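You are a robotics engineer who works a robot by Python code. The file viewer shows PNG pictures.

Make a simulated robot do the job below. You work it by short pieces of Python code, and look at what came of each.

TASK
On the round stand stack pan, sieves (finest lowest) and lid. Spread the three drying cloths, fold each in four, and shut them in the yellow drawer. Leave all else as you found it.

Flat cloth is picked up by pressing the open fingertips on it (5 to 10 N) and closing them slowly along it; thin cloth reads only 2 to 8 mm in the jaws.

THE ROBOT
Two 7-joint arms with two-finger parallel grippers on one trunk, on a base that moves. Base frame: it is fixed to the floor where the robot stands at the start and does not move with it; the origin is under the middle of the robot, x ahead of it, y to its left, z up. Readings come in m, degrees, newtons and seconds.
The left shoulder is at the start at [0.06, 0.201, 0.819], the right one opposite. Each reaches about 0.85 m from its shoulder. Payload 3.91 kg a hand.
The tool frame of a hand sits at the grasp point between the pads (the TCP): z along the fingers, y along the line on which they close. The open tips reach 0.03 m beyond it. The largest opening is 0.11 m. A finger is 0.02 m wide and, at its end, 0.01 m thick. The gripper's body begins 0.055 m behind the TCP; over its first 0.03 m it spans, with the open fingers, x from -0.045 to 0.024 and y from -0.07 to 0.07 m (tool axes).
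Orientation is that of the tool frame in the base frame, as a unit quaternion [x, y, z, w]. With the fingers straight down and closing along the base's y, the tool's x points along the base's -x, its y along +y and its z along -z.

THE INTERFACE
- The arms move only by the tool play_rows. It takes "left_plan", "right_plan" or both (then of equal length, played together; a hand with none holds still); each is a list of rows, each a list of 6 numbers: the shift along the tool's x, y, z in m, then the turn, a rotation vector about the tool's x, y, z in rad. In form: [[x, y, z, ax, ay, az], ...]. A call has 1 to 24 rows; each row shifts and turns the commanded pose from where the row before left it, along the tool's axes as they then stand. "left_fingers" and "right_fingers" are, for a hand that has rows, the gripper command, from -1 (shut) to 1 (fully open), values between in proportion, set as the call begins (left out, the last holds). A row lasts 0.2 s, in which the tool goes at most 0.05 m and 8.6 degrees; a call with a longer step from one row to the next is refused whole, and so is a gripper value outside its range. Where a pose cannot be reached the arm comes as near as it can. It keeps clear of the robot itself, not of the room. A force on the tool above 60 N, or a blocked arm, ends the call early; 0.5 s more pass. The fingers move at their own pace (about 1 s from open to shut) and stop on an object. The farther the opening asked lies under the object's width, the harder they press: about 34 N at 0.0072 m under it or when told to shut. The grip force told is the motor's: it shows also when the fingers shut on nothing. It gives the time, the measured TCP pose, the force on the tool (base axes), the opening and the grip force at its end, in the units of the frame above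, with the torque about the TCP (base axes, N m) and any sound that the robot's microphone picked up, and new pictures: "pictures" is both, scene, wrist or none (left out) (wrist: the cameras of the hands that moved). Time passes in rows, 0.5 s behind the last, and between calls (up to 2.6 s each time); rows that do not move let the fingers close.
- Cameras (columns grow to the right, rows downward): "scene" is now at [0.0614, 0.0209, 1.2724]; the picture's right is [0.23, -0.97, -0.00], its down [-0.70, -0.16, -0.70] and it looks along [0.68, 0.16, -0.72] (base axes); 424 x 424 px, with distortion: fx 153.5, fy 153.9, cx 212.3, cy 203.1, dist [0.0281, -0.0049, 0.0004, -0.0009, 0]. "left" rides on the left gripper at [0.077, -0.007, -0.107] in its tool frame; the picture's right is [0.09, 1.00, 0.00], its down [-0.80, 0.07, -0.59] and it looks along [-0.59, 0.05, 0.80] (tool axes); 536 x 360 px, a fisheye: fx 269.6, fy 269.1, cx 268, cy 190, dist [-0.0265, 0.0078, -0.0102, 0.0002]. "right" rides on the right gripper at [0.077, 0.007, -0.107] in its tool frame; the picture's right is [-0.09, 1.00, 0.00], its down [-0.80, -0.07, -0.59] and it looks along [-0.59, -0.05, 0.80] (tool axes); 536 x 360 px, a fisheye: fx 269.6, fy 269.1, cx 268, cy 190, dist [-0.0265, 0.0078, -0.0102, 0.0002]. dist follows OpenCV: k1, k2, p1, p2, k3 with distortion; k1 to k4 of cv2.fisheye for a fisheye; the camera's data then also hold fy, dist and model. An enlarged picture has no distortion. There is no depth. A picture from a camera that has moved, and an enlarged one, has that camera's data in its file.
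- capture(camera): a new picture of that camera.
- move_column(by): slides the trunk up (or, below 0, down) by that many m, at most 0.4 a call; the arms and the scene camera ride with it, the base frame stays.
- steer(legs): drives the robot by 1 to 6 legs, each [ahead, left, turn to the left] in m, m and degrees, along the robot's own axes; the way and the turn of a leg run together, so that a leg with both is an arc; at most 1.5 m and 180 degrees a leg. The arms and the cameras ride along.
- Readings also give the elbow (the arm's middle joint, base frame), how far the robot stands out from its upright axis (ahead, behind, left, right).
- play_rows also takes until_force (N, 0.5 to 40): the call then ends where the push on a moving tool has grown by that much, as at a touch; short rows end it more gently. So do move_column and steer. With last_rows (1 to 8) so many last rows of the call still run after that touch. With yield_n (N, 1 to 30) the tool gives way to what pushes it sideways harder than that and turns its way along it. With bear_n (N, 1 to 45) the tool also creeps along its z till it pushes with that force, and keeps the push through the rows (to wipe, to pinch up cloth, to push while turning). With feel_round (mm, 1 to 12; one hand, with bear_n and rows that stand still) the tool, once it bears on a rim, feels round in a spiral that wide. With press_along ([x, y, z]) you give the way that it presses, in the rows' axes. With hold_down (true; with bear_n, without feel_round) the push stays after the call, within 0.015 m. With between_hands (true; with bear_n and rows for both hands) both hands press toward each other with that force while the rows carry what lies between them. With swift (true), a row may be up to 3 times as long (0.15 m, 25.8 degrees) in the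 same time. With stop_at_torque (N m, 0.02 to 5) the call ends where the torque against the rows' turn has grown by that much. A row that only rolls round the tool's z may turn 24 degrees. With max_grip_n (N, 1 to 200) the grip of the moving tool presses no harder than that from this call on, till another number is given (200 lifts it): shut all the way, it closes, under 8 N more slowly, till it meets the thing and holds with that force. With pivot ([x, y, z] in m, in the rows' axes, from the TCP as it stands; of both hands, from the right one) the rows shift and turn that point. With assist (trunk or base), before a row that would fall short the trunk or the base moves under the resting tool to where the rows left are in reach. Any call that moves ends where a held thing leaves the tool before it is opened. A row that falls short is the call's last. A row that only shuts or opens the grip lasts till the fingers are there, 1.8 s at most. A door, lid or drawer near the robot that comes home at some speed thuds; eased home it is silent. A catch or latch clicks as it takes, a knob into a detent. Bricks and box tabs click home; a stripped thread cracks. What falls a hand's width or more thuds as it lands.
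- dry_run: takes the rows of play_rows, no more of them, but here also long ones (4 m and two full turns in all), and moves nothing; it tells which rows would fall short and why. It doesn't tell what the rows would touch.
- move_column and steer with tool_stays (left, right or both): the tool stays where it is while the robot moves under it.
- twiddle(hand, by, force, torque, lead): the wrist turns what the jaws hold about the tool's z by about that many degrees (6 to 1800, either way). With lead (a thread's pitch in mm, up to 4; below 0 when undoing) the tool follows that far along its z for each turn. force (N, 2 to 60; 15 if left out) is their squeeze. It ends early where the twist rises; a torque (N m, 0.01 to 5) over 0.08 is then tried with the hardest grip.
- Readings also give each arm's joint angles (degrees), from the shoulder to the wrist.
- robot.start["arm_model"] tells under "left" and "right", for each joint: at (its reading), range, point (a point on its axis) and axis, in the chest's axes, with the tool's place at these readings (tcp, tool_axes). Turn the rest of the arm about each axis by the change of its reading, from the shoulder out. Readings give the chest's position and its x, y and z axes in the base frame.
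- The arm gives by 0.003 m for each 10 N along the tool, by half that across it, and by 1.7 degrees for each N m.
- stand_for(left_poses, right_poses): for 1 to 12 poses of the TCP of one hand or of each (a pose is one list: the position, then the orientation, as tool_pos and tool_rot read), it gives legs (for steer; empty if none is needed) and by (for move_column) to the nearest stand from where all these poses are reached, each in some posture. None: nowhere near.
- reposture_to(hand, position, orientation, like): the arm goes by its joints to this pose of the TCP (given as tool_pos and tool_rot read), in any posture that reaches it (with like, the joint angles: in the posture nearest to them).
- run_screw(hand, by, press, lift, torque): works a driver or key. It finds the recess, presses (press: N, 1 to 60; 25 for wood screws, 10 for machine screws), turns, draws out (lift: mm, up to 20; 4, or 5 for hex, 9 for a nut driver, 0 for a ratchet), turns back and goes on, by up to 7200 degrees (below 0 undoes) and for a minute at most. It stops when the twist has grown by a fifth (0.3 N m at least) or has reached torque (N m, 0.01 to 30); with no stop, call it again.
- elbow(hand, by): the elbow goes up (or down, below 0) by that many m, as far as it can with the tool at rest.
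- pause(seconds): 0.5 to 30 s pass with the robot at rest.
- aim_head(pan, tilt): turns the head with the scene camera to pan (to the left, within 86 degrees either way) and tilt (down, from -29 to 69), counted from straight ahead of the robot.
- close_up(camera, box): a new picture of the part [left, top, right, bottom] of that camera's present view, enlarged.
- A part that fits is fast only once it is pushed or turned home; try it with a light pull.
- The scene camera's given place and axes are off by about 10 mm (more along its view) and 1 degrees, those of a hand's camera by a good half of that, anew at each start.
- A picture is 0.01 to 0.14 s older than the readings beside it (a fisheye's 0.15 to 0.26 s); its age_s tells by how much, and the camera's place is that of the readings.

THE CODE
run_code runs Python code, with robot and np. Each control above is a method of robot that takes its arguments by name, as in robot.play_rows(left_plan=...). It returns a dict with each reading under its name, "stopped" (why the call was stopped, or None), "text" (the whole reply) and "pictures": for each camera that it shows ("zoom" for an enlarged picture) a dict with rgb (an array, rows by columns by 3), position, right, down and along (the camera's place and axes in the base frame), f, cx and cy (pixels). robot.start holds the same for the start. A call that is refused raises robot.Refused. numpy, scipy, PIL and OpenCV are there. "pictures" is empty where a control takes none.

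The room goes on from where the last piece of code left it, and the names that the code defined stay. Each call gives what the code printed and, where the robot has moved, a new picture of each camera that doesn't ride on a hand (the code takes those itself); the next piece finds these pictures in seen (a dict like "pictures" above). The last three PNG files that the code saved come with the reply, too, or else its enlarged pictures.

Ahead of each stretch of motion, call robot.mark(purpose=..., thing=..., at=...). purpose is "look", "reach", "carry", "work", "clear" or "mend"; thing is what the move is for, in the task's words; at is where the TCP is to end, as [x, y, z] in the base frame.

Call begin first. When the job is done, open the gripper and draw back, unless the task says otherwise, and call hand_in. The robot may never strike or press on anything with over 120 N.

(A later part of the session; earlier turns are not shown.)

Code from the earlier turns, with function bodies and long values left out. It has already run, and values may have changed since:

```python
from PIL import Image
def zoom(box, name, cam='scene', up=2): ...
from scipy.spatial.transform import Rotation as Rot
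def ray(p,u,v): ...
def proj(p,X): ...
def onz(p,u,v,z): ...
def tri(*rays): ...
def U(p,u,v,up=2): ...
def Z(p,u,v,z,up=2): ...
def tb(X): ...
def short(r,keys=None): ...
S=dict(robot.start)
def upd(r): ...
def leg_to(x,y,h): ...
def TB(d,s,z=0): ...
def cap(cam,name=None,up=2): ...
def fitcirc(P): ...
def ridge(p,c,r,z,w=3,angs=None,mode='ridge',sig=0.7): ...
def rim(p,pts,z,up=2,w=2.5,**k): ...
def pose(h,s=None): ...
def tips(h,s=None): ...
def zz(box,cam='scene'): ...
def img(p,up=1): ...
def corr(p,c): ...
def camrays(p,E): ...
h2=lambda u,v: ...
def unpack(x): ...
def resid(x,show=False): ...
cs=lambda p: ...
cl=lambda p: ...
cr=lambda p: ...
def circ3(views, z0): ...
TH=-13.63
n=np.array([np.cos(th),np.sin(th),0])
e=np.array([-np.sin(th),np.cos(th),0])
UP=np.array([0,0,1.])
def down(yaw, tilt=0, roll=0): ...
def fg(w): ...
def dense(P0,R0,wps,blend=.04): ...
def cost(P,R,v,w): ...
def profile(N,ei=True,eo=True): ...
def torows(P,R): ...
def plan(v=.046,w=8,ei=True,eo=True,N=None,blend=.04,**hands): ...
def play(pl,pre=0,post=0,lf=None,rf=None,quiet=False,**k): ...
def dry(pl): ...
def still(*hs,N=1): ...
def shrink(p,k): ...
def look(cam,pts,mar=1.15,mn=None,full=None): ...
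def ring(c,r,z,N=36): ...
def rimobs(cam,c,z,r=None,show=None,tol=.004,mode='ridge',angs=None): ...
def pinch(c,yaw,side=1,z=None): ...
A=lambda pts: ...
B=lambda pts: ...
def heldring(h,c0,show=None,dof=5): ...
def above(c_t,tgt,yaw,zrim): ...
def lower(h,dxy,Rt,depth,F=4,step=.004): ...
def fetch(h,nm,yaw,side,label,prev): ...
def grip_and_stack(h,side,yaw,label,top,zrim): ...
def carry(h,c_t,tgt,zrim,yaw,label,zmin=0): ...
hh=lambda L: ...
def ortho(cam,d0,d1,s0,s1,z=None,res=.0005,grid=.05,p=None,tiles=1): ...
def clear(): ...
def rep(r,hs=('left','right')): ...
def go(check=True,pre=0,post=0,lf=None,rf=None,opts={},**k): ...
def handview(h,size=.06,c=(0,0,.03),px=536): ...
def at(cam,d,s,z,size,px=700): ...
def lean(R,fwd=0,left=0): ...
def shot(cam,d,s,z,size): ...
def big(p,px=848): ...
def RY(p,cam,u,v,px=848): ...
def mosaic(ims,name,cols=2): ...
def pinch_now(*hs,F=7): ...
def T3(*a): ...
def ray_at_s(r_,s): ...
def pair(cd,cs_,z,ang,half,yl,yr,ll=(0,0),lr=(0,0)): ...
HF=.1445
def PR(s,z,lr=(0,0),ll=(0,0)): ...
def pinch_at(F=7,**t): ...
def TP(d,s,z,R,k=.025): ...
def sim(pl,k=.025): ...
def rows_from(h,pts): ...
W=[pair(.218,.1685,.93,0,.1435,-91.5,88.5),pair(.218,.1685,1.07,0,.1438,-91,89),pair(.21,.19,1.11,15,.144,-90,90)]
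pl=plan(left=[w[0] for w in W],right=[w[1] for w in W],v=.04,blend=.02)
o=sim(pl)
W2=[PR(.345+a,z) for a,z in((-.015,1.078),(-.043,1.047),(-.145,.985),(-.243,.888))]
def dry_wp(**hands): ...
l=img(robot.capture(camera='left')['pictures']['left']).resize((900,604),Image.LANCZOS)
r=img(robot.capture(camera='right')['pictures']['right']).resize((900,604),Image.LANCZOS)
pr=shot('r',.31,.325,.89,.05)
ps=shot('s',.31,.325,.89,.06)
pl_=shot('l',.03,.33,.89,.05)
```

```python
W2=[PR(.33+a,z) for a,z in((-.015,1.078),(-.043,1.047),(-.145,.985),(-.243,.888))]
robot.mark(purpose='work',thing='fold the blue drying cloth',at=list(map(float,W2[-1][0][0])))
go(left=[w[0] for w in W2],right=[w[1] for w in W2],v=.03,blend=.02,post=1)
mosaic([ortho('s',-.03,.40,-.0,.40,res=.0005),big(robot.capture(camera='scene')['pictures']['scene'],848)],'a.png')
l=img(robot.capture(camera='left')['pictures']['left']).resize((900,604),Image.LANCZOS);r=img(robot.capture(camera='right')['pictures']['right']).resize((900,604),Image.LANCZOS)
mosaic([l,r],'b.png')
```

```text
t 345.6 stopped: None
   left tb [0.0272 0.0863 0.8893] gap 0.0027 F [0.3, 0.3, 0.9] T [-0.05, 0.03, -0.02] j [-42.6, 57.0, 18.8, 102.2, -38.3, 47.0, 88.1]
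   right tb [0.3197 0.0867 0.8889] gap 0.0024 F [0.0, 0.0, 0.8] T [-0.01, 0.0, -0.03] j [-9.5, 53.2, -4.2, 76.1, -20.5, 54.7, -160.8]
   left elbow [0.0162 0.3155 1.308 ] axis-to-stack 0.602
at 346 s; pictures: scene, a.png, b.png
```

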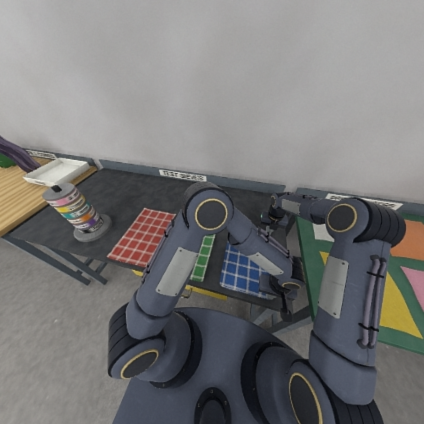

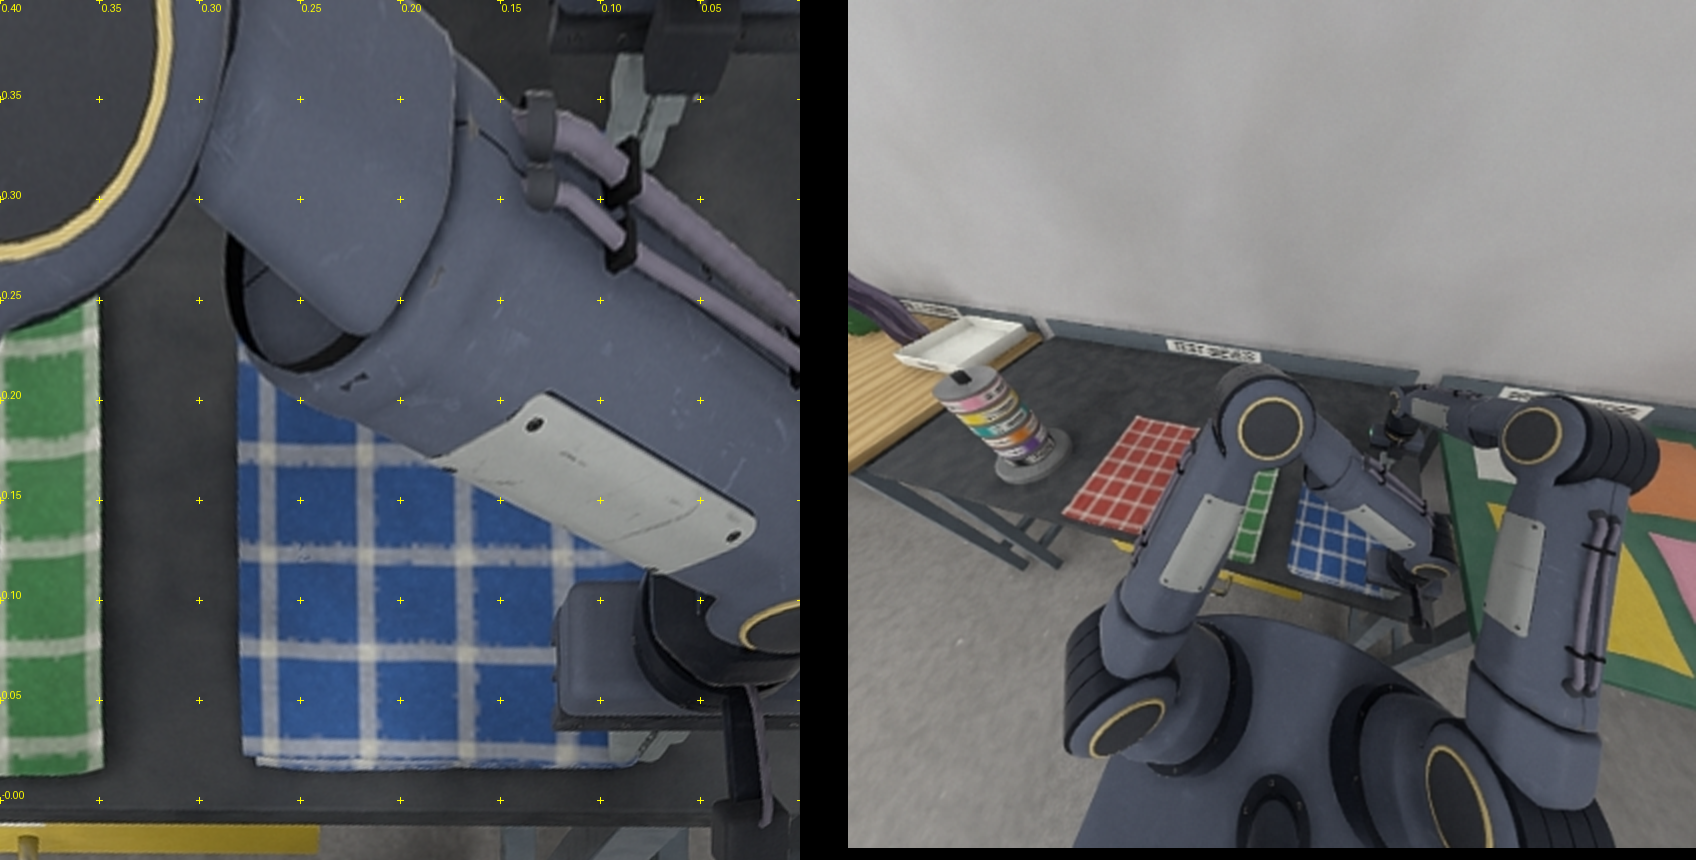

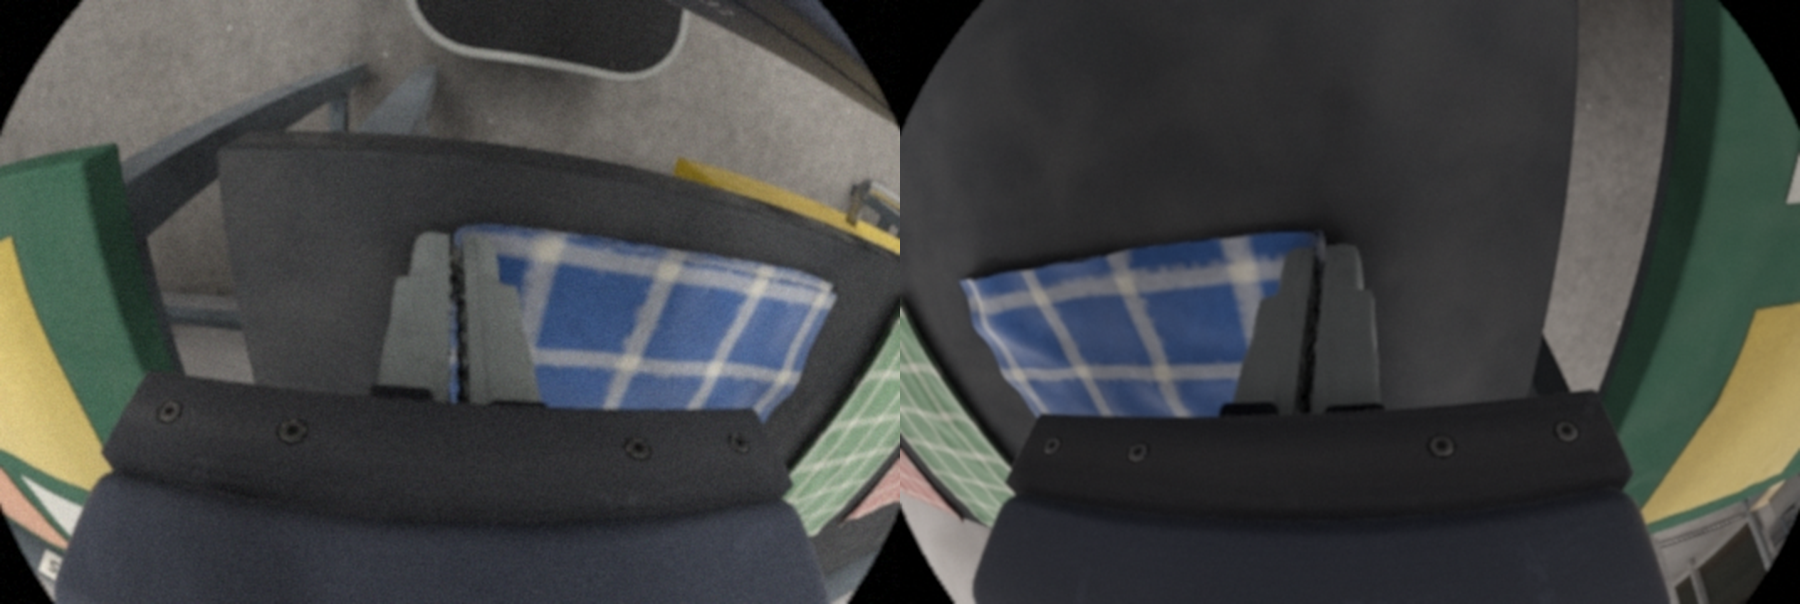

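```python
robot.mark(purpose='clear',thing='blue drying cloth',at=list(map(float,TB(.17,.43,1.0))))
Pl,Rl=pose('left');Pr,Rr=pose('right')
pl={'left_plan':rows_from('left',[(Pl-e*.004,Rl),(Pl-e*.011,Rl)]),'right_plan':rows_from('right',[(Pr-e*.004,Rr),(Pr-e*.011,Rr)])}
pl2=None
play(pl,lf=.04,rf=.04)
go(left=[(Pl-e*.012+UP*.05,Rl),(TB(.15,.45,1.02),down(0,25))],right=[(Pr-e*.012+UP*.05,Rr),(TB(.24,.02,1.0),down(90))],blend=.03)
mosaic([ortho('s',-.03,.40,-.0,.60,res=.0006),big(robot.capture(camera='scene')['pictures']['scene'],800)],'a.png')
```

```text
t 346.4 stopped: None
   left tb [0.0271 0.0747 0.8889] gap 0.0397 F [0.0, 0.1, 0.5] T [-0.02, 0.0, -0.01] j [-43.6, 58.3, 19.0, 99.9, -37.8, 48.0, 88.0]
   right tb [0.3189 0.0755 0.8879] gap 0.0402 F [-0.1, 0.3, 0.0] T [-0.04, 0.0, 0.0] j [-8.2, 52.6, -4.1, 76.6, -20.6, 54.4, -161.9]
   left elbow [0.0162 0.3072 1.304 ] axis-to-stack 0.602
t 350.3 stopped: None
   left tb [0.1498 0.4502 1.0196] gap 0.0397 F [0.1, 0.5, 0.5] T [-0.06, 0.05, -0.03] j [-2.7, 3.1, 4.4, 127.4, -42.4, 32.4, 35.3]
   right tb [0.2401 0.0211 1.0006] gap 0.0402 F [0.0, 0.3, -0.2] T [-0.03, 0.01, 0.0] j [-24.8, 31.5, -27.6, 92.4, -7.4, 59.1, -85.5]
   left elbow [-0.1747  0.5469  1.386 ] axis-to-stack 0.493
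at 350 s; pictures: scene, a.png
```

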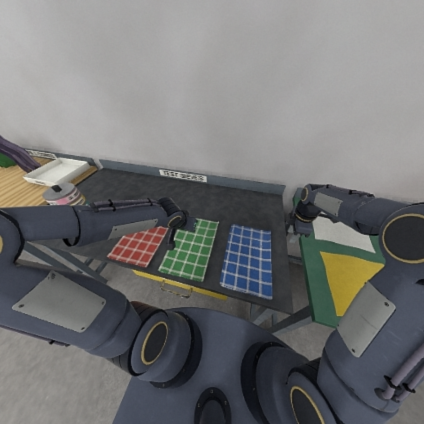

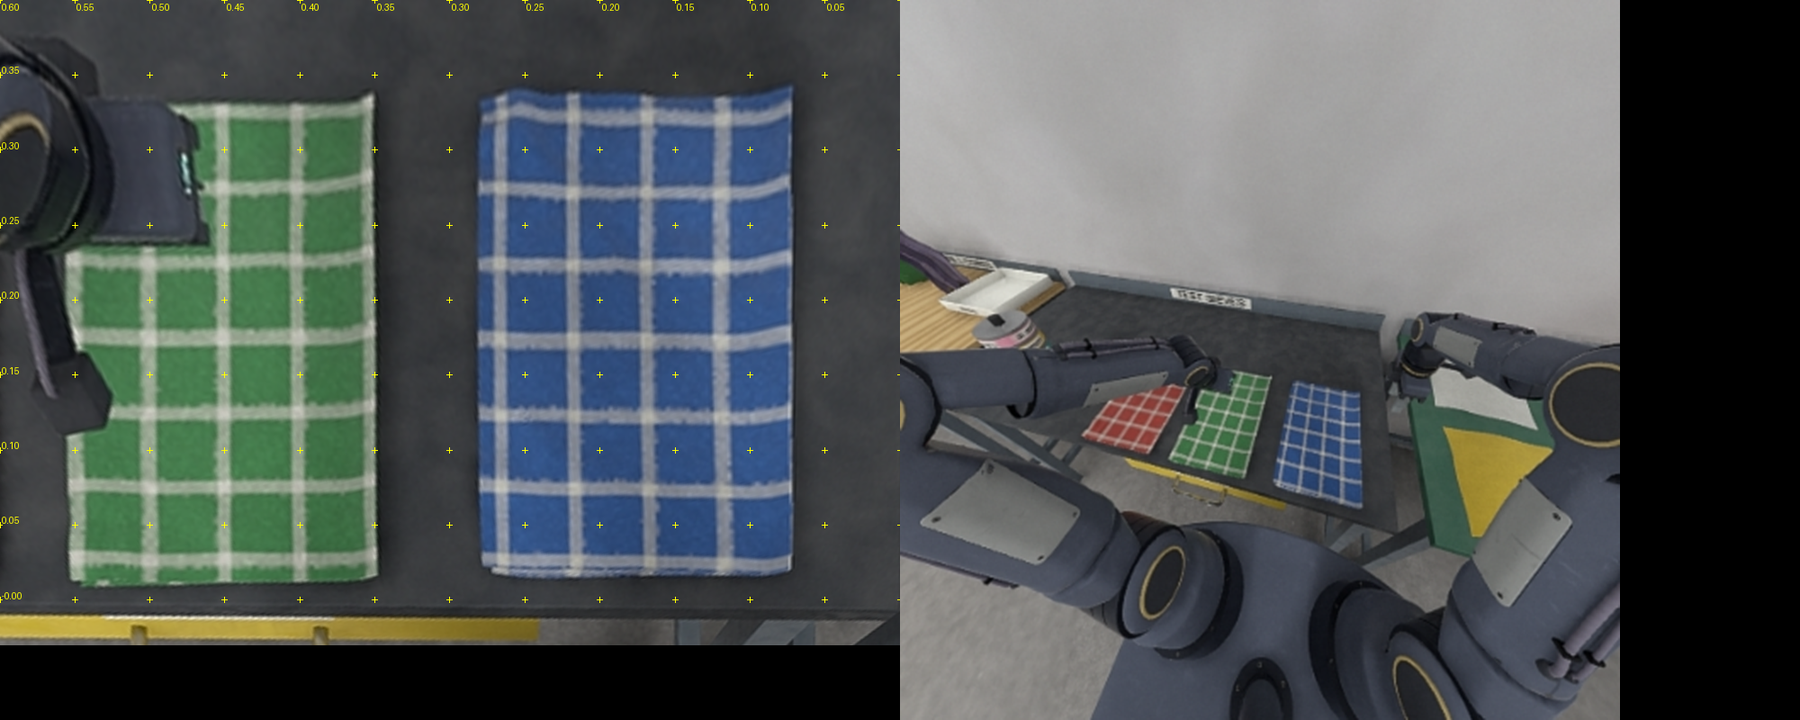

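```python
print(tb(np.zeros(3)),S['robot x, y, heading'],[ (k,S[k]) for k in S if 'stands' in k or 'chest' in k])
x0,y0,h0=S['robot x, y, heading'];b0=tb(np.array([x0,y0,0]));print(b0)
def HR(pitch,yaw=0,cam=-90): return Rot.from_euler('z',yaw,degrees=True)*lean(down(cam),90-pitch)
for bd,bs in((-.62,.27),(-.68,.29),(-.74,.29)):
  for pitch,yaw,cam in((30,0,-90),(30,-20,-90),(40,0,-90),(30,0,90)):
    off=n*(b0[0]-bd)+e*(b0[1]-bs);R=HR(pitch,yaw,cam)
    w=[(TB(-.13,.478,.80)+off,R),(TB(-.045,.478,.748)+off,R)]+[(TB(-.045-k*.07,.478,.748)+off,R) for k in range(1,5)]
    d=robot.dry_run(left_plan=rows_from('left',w));print(bd,bs,pitch,yaw,cam,d['text'][:230])
```

```text
[-0.5658  0.2165  0.    ] [0.3059, -0.0615, -13.5] [('stands out', [0.55, 0.29, 0.38, 0.31]), ('chest position', [0.3098, -0.0603, 1.0683]), ('chest axes', [[0.9725, -0.2328, -0.0016], [0.2328, 0.9725, -0.0002], [0.0015, -0.0002, 1.0]])]
[-0.2541  0.2288  0.    ]
-0.62 0.27 30 0 -90 left hand would fall short: row 5, 6 (row 5: the arm would meet the robot's body; short by 0.037 m and 0.0 degrees; the last pose is in reach with the trunk moved by -0.4 m; with assist the robot looks for a place from which the r
-0.62 0.27 30 -20 -90 left hand would fall short: row 5, 6 (row 5: the arm would meet the robot's body; short by 0.007 m and 0.0 degrees; the last pose is in reach with the trunk moved by -0.35 m; with assist the robot looks for a place from which the 
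-0.62 0.27 40 0 -90 left hand would fall short: row 5, 6 (row 5: the arm would meet the robot's body; short by 0.016 m and 0.0 degrees; the last pose is in reach with the trunk moved by -0.35 m; with assist the robot looks for a place from which the 
-0.62 0.27 30 0 90 left hand would fall short: row 5, 6 (row 5: the arm would meet the robot's body; short by 0.037 m and 0.0 degrees; the last pose is in reach with the trunk moved by -0.4 m; with assist the robot looks for a place from which the r
-0.68 0.29 30 0 -90 left hand would fall short: row 6 (row 6: the arm would meet the robot's body; short by 0.047 m and 0.0 degrees; the last pose is in reach with the trunk moved by -0.35 m; with assist the robot looks for a place from which the row
-0.68 0.29 30 -20 -90 left hand would fall short: row 6 (row 6: the arm would meet the robot's body; short by 0.032 m and 0.0 degrees; the last pose is in reach with the trunk moved by -0.1 m; with assist the robot looks for a place from which the rows
-0.68 0.29 40 0 -90 left hand would fall short: row 6 (row 6: the arm would meet the robot's body; short by 0.026 m and 0.0 degrees; the last pose is in reach with the trunk moved by -0.1 m; with assist the robot looks for a place from which the rows
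-0.68 0.29 30 0 90 left hand would fall short: row 6 (row 6: the arm would meet the robot's body; short by 0.047 m and 0.0 degrees; the last pose is in reach with the trunk moved by -0.35 m; with assist the robot looks for a place from which the row
-0.74 0.29 30 0 -90 every row is in reach
-0.74 0.29 30 -20 -90 every row is in reach
-0.74 0.29 40 0 -90 every row is in reach
-0.74 0.29 30 0 90 every row is in reach
at 350 s; pictures: scene
```

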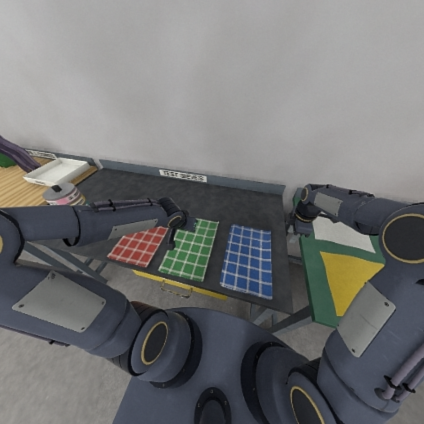

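```python
def drive(d,s,**k):
    X=TB(d,s,0);r=upd(robot.steer(legs=[leg_to(X[0],X[1],TH)],**k));x,y,h=S['robot x, y, heading'];print(r['stopped'],tb(np.array([x,y,0])),h);return r
robot.mark(purpose='reach',thing='yellow drawer',at=list(map(float,TB(-.32,.48,1.02))))
r=drive(-.72,.255)
for h in('left','right'):print(h,tb(pose(h)[0]))
mosaic([big(shot('s',-.02,.478,.76,.28),848),big(robot.capture(camera='scene')['pictures']['scene'],848)],'a.png')
l=img(robot.capture(camera='left')['pictures']['left']).resize((900,604),Image.LANCZOS);r=img(robot.capture(camera='right')['pictures']['right']).resize((900,604),Image.LANCZOS)
mosaic([l,r],'b.png')
```

```text
None [-0.7214  0.259   0.    ] -13.3
left [-0.3161  0.4762  1.0203]
right [-0.2253  0.0467  1.0002]
at 353 s; pictures: scene, a.png, b.png
```

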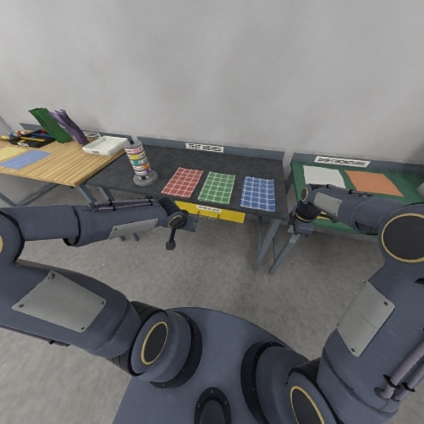

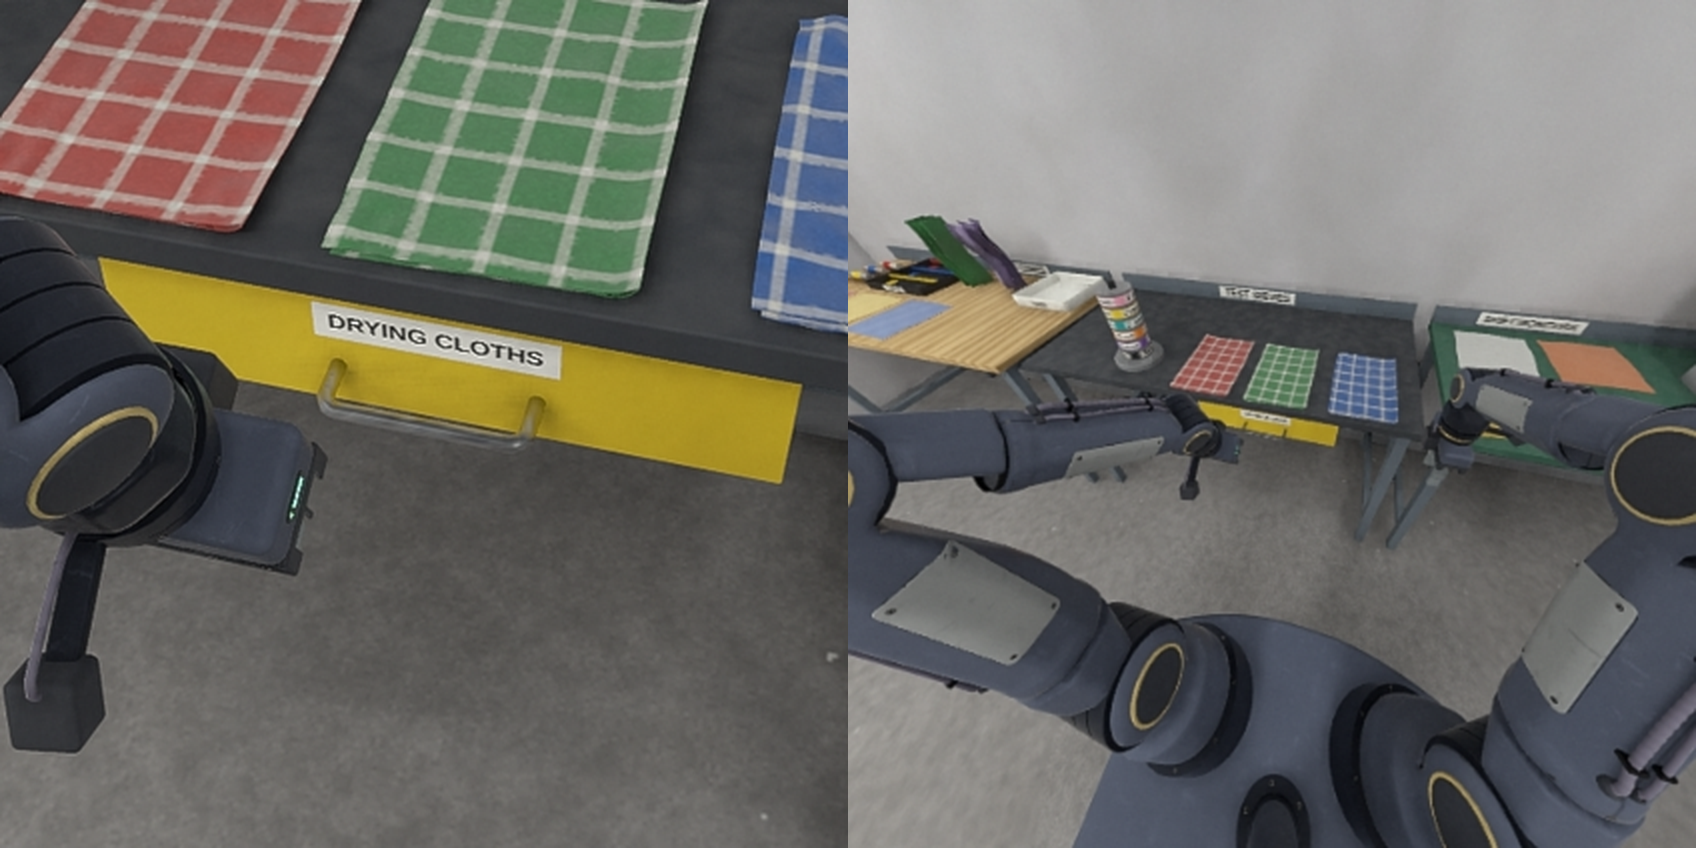

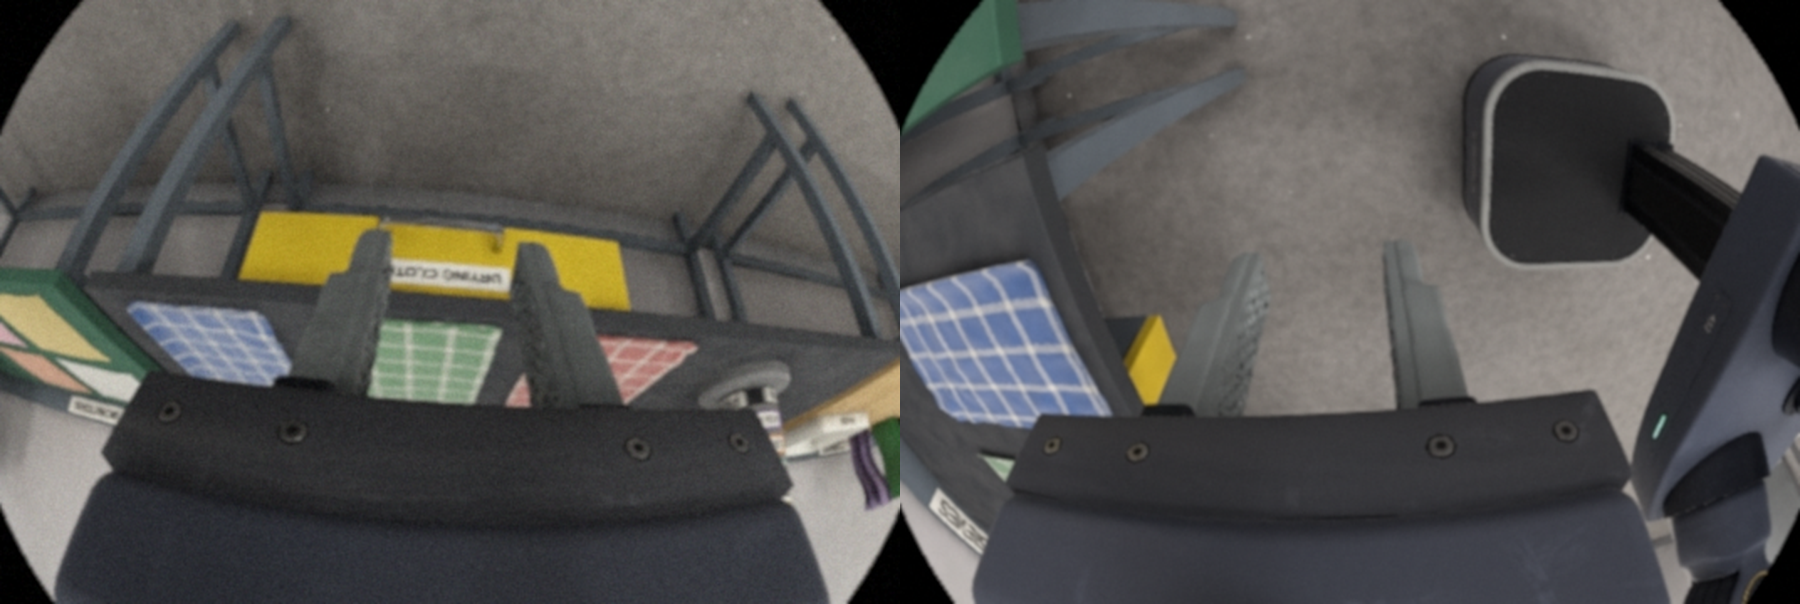

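```python
RH=HR(30)
robot.mark(purpose='reach',thing='yellow drawer handle',at=list(map(float,TB(-.045,.478,.748))))
go(left=[(TB(-.115,.478,.789),RH)],lf=.036,post=1)
ps=shot('s',-.02,.478,.745,.09);pl_=shot('l',-.02,.478,.745,.085)
mosaic([big(ps,800),big(pl_,800)],'a.png')
```

```text
t 359.5 stopped: None
   left tb [-0.1143  0.4799  0.7887] gap 0.0356 F [-0.6, 0.1, 0.6] T [0.01, 0.04, 0.0] j [-36.1, 98.1, -66.7, 102.9, -6.7, -54.5, -29.0]
   left elbow [-0.3875  0.2576  1.091 ] axis-to-stack 0.522
at 359 s; pictures: scene, a.png
```

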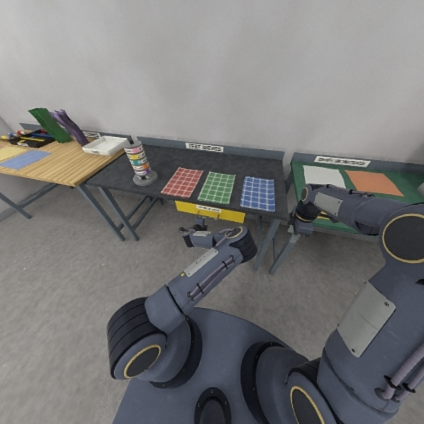

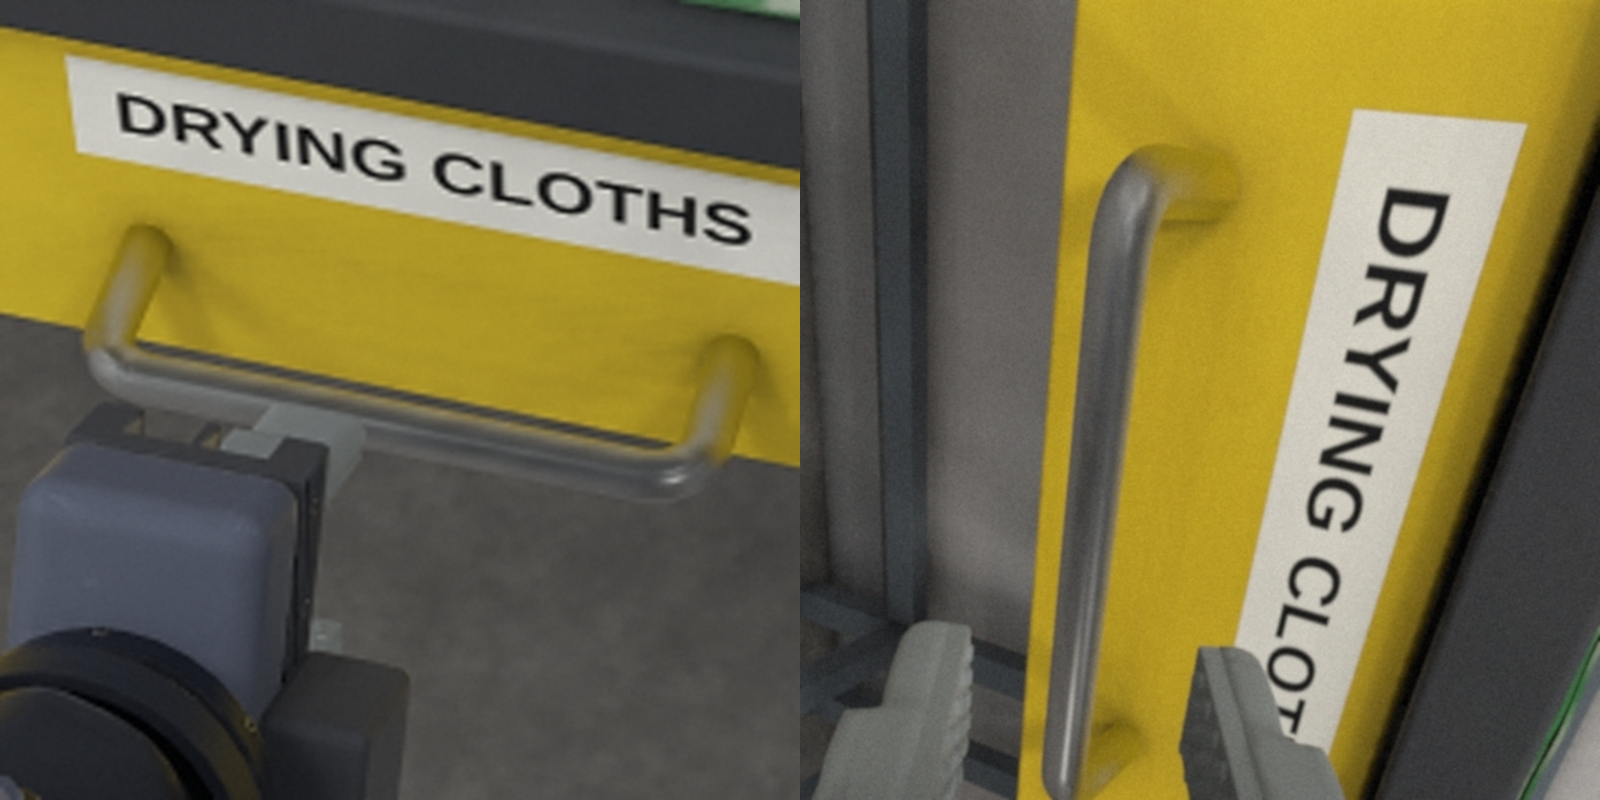

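```python
T3((ps,'s',66,56),(pl_,'l',727,123));T3((ps,'s',77,151),(pl_,'l',553,109))
T3((ps,'s',148,245),(pl_,'l',410,186));T3((ps,'s',112,365),(pl_,'l',330,185));T3((ps,'s',680,475),(pl_,'l',262,780));T3((ps,'s',733,357),(pl_,'l',328,742))
R=RH;w=[(TB(-.043,.479,.748),R)]+[(TB(-.043-k*.04,.479,.748),R) for k in range(1,8)]
print(robot.dry_run(left_plan=rows_from('left',w))['text'])
print([(j['range'],j['at']) for j in robot.start['arm_model']['left']['joints']] if 'joints' in robot.start['arm_model']['left'] else robot.start['arm_model']['left'])
```

```text
[0.0094 0.5625 0.8003] [0.0008, 0.0008]
[0.0104 0.5628 0.7677] [0.0005, 0.0005]
[0.0098 0.5478 0.7403] [0.0006, 0.0006]
[-0.0247  0.5462  0.7382] [0.0016, 0.0016]
[-0.0267  0.4115  0.7388] [0.0, 0.0]
[0.008  0.4074 0.7415] [0.0005, 0.0005]
left hand would fall short: row 8 (row 8: the arm would meet the robot's body; short by 0.005 m and 0.0 degrees; the last pose is in reach with the trunk moved by 0.05 m; with assist the robot looks for a place from which the rows are in reach)
{'at': [-10.46, 20.06, -1.71, 76.73, -19.29, 86.74, 10.59], 'range': [[-129.0, 129.0], [-84.0, 118.0], [-147.0, 147.0], [2.0, 152.0], [-164.0, 164.0], [-115.0, 115.0], [-172.0, 172.0]], 'point': [[0.0587, 0.1461, -0.1508], [0.0584, 0.2013, 0.0004], [0.0924, 0.228, 0.0921], [0.1718, 0.2903, 0.3061], [0.2698, 0.272, 0.3004], [0.478, 0.2332, 0.2883], [0.4781, 0.2333, 0.2183]], 'axis': [[-0.0018, 0.3427, 0.9394], [0.1823, 0.9238, -0.3367], [-0.3355, -0.2634, -0.9045], [0.1546, 0.9317, -0.3287], [-0.9815, 0.183, 0.057], [0.1834, 0.983, 0.0011], [-0.0001, -0.0011, 1.0]], 'slides': [False, False, False, False, False, False, False], 'tcp': [0.4781, 0.2334, 0.0833], 'tool_axes': [[-1.0, -0.0004, -0.0001], [-0.0004, 1.0, 0.0011], [0.0001, 0.0011, -1.0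]]}
at 359 s; pictures: scene
```

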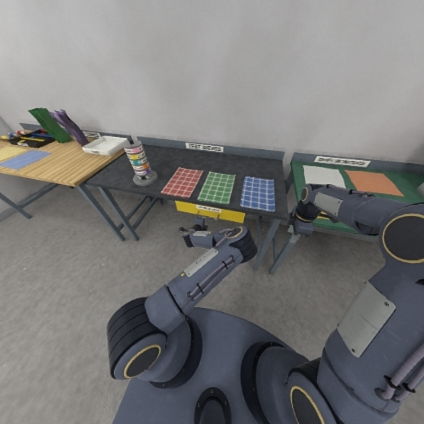

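```python
go(left=[(TB(-.038,.479,.7452),RH)],v=.03)
play(still('left',N=1),lf=0)
handview('left',.05,px=600).save('a.png')
robot.mark(purpose='work',thing='open the yellow drawer',at=list(map(float,TB(-.308,.479,.7452))))
if .006<S['left_finger_gap']<.02:
    play({'left_plan':rows_from('left',[(TB(-.038-.005*k,.479,.7452),RH) for k in(1,2,3)])},until_force=30)
    print(S['text'] if 'text' in S else '')
```

```text
t 360.9 stopped: None
   left tb [-0.0385  0.4778  0.7458] gap 0.0356 F [-0.7, 0.2, 0.7] T [0.0, 0.06, -0.01] j [-27.6, 102.8, -67.7, 81.6, -5.7, -43.0, -28.4]
   left elbow [-0.3665  0.2895  1.05  ] axis-to-stack 0.495
t 361.6 stopped: None
   left tb [-0.0382  0.4782  0.7471] gap 0.0116 F [0.6, 0.2, 3.2] T [-0.02, 0.02, 0.02] j [-27.6, 102.7, -67.7, 81.6, -5.8, -43.1, -28.4]
   left elbow [-0.3657  0.2907  1.051 ] axis-to-stack 0.495
t 362.7 stopped: None
   left tb [-0.05    0.4783  0.7471] gap 0.0116 F [6.2, -2.2, 5.3] T [-0.03, -0.03, 0.19] j [-28.5, 102.7, -67.3, 84.5, -5.3, -45.3, -28.9]
   left elbow [-0.3686  0.2859  1.052 ] axis-to-stack 0.498
clock: 362.7
left_tool_pos: [0.563, 0.1329, 0.7471]
left_tool_rot: [0.68, 0.535, 0.309, 0.395]
left_wrist_force: [6.2, -2.2, 5.3]
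left_ft_torque: [-0.03, -0.03, 0.19]
left_finger_gap: 0.0116
left_gripper_force: 34.0
left_joint angles: [-28.5, 102.7, -67.3, 84.5, -5.3, -45.3, -28.9]
left_elbow: [0.208, 0.021, 1.052]
right_tool_pos: [0.291, -0.2461, 1.0]
right_tool_rot: [-0.62, 0.784, -0.003, -0.001]
right_wrist_force: [0.1, 0.3, -0.1]
right_ft_torque: [-0.02, 0.02, 0.0]
right_finger_gap: 0.0402
right_gripper_force: 0.1
right_joint angles: [-24.8, 31.4, -27.6, 92.4, -7.5, 59.3, -85.5]
right_elbow: [0.022, -0.201, 1.364]
left joints allow a turn about the tool's z of: [160.0, -360.0]
trunk travel left (down, up): [-0.512, 0.078]
robot x, y, heading: [-0.1409, 0.0779, -13.3]
stands out: [0.7, 0.29, 0.32, 0.31]
chest position: [-0.1361, 0.0732, 1.0678]
chest axes: [[0.9728, -0.2316, -0.0025], [0.2316, 0.9728, 0.0006], [0.0023, -0.0012, 1.0]]
head pan, tilt: [13.1, 45.7]
stops so far: 1
at 363 s; pictures: scene, a.png
```

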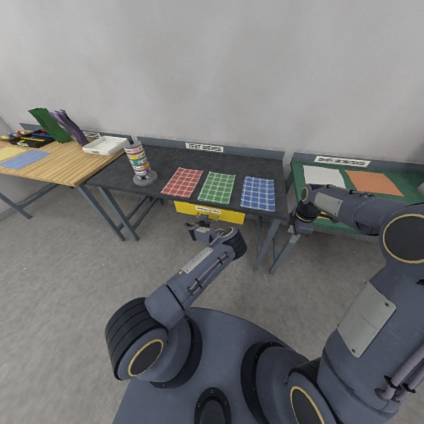

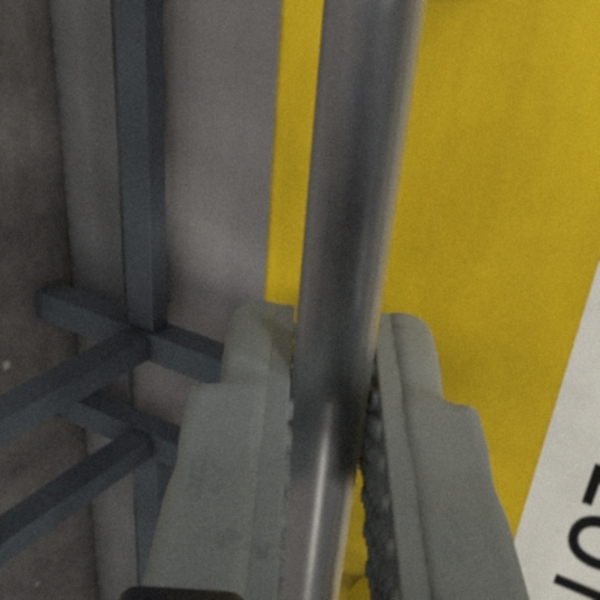

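```python
P,R=pose('left')
go(left=[(TB(-.235,.4785,.7485),R)],v=.025)
mosaic([big(shot('s',-.1,.478,.76,.28),848),img(robot.capture(camera='left')['pictures']['left']).resize((900,604),Image.LANCZOS)],'a.png')
```

```text
t 365.0 stopped: None
   left tb [-0.2366  0.479   0.7475] gap 0.0116 F [1.9, -2.5, 2.4] T [-0.11, -0.08, 0.0] j [-35.6, 103.1, -54.0, 119.9, 6.8, -75.1, -40.5]
   left elbow [-0.3905  0.2528  1.061 ] axis-to-stack 0.586
at 365 s; pictures: scene, a.png
```

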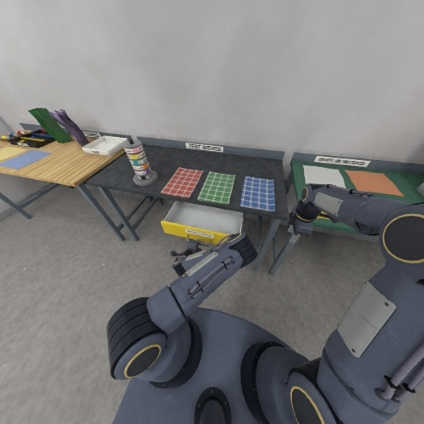

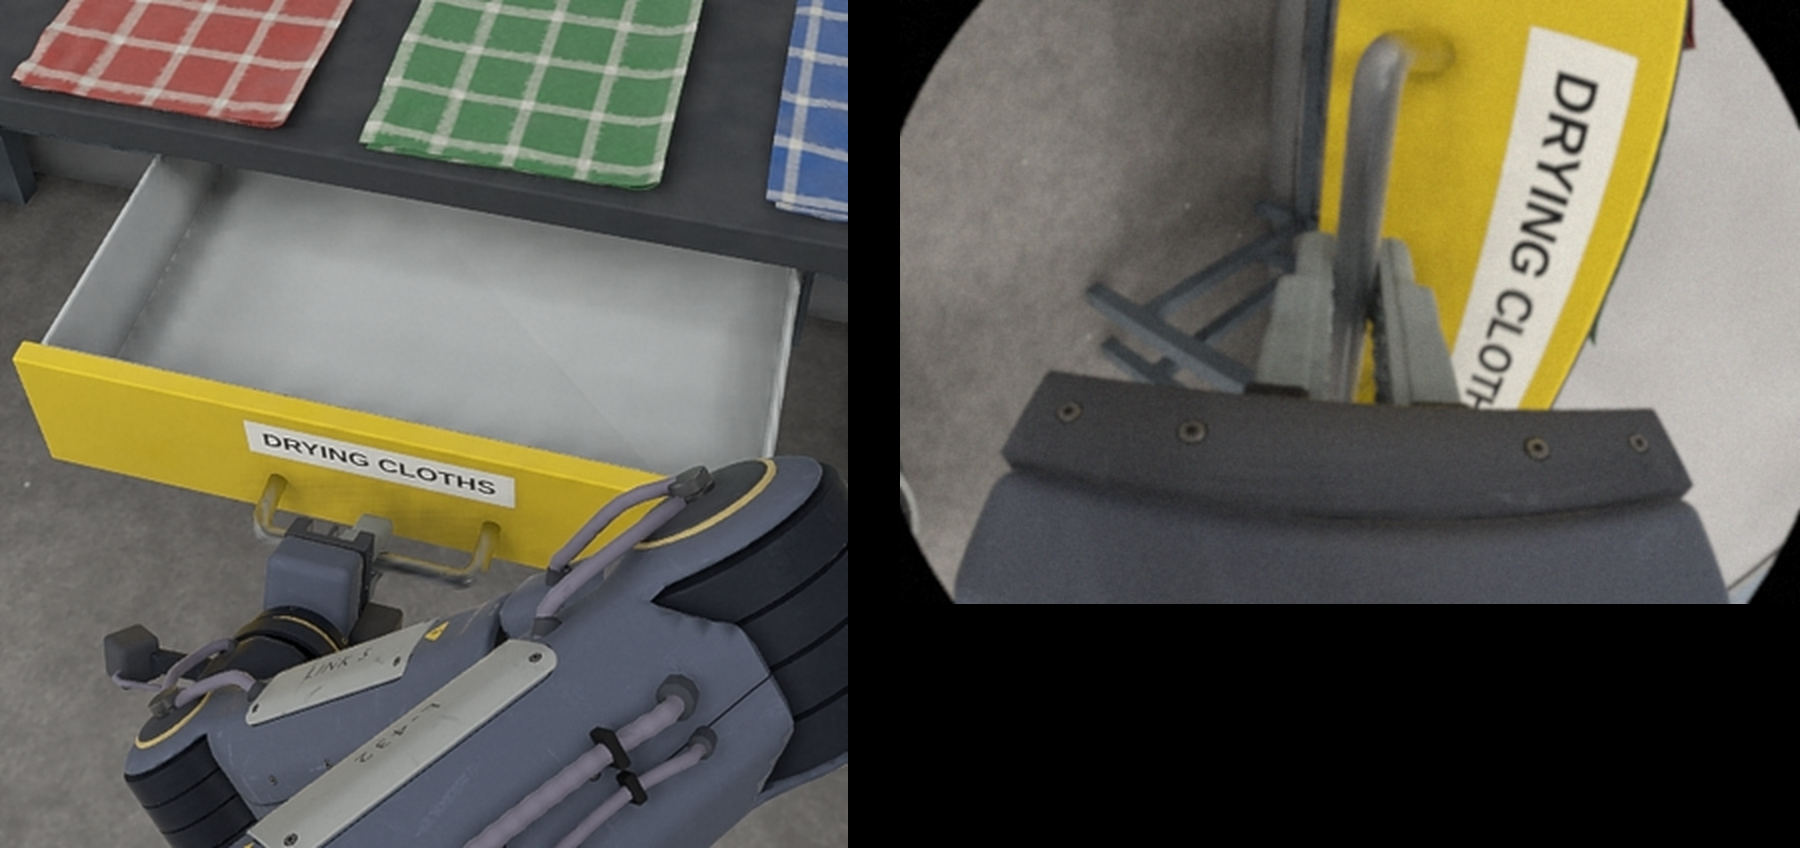

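```python
P,R=pose('left')
w=[(TB(-.305,.4785,.7485),R),(TB(-.332,.482,.766),R),(TB(-.335,.50,.82),HR(45)),(TB(-.3,.52,.92),HR(70))]
print(robot.dry_run(left_plan=rows_from('left',w))['text'])
d=robot.dry_run(left_plan=rows_from('left',w[:2]))['text']
if 'every row' in d:
    play({'left_plan':rows_from('left',[(TB(-.2366-.0684*k/7,.4785,.7485),R) for k in range(1,8)])},until_force=15)
mosaic([big(shot('s',-.14,.478,.76,.3),848),img(robot.capture(camera='right')['pictures']['right']).resize((900,604),Image.LANCZOS)],'a.png')
```

```text
left hand would fall short: row 2, 3 (row 2: the arm would meet the robot's body; short by 0.018 m and 0.0 degrees; another posture of the arm reaches the last pose; with assist the robot looks for a place from which the rows are in reach)
at 365 s; pictures: scene, a.png
```

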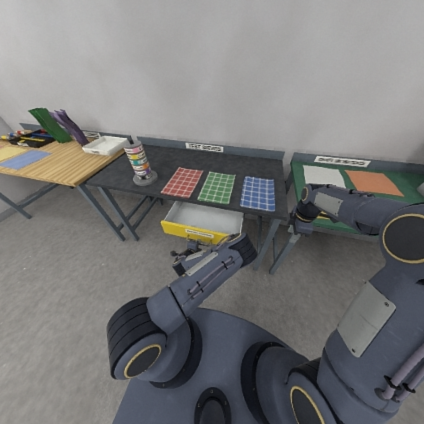

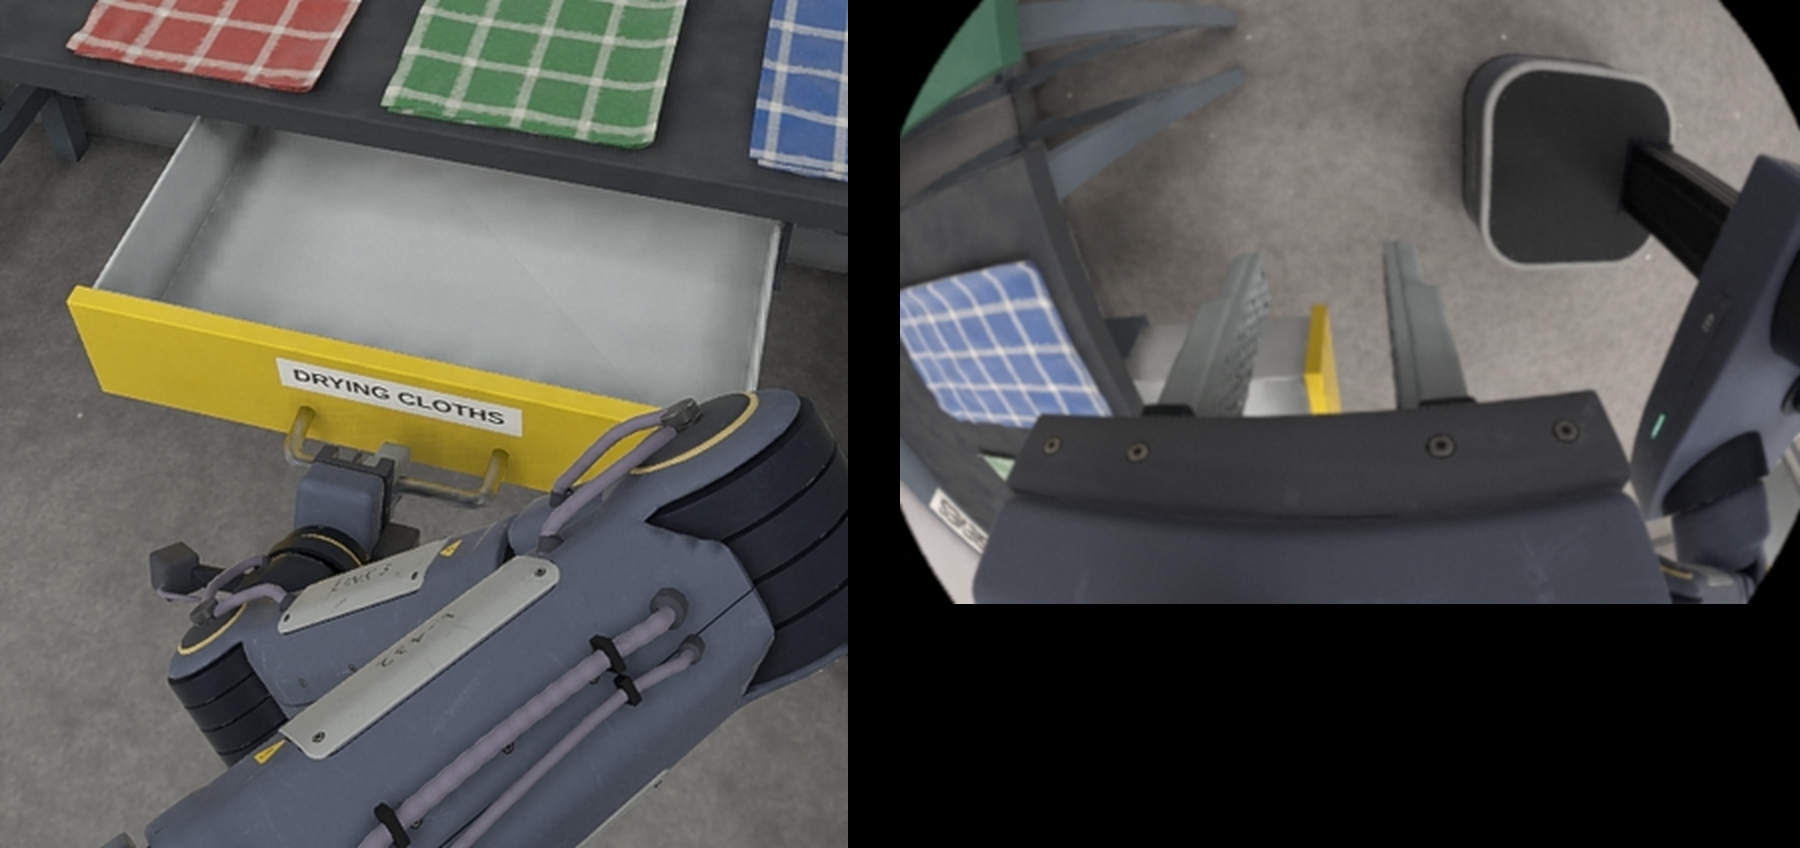

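```python
P,R=pose('left');bar=P+R.apply([0,0,.014])
for pit,pull in((40,.066),(48,.066),(55,.066)):
    R2=HR(pit);b2=bar-n*pull+UP*.001;P2=b2-R2.apply([0,0,.014])
    w=[(P2,R2),(P2-R2.apply([0,0,.028]),R2),(TB(-.31,.50,.87),HR(70))]
    print(pit,tb(P2),robot.dry_run(left_plan=rows_from('left',w))['text'][:200])
    R3=HR(30);P3=b2-R3.apply([0,0,.014]);w=[(P3,R3)]+w
    print('  ',robot.dry_run(left_plan=rows_from('left',w))['text'][:200])
```

```text
40 [-0.3012  0.4789  0.7505] every row is in reach
   every row is in reach
48 [-0.2999  0.4789  0.7519] every row is in reach
   every row is in reach
55 [-0.2985  0.4789  0.753 ] every row is in reach
   every row is in reach
at 365 s; pictures: scene
```

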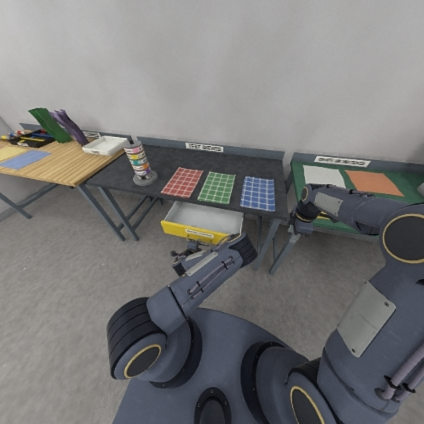

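```python
P,R=pose('left')
play({'left_plan':rows_from('left',[(P-n*.067*k/7+UP*.0007,R) for k in range(1,8)])},until_force=15)
mosaic([big(shot('s',-.14,.478,.76,.3),848),handview('left',.06,px=848)],'a.png')
```

```text
t 368.0 stopped: None
   left tb [-0.3042  0.4793  0.7477] gap 0.0116 F [2.4, -0.3, -0.5] T [-0.12, -0.02, -0.02] j [-33.4, 104.6, -46.9, 129.3, 11.5, -87.9, -44.9]
   left elbow [-0.3853  0.2613  1.049 ] axis-to-stack 0.628
at 368 s; pictures: scene, a.png
```

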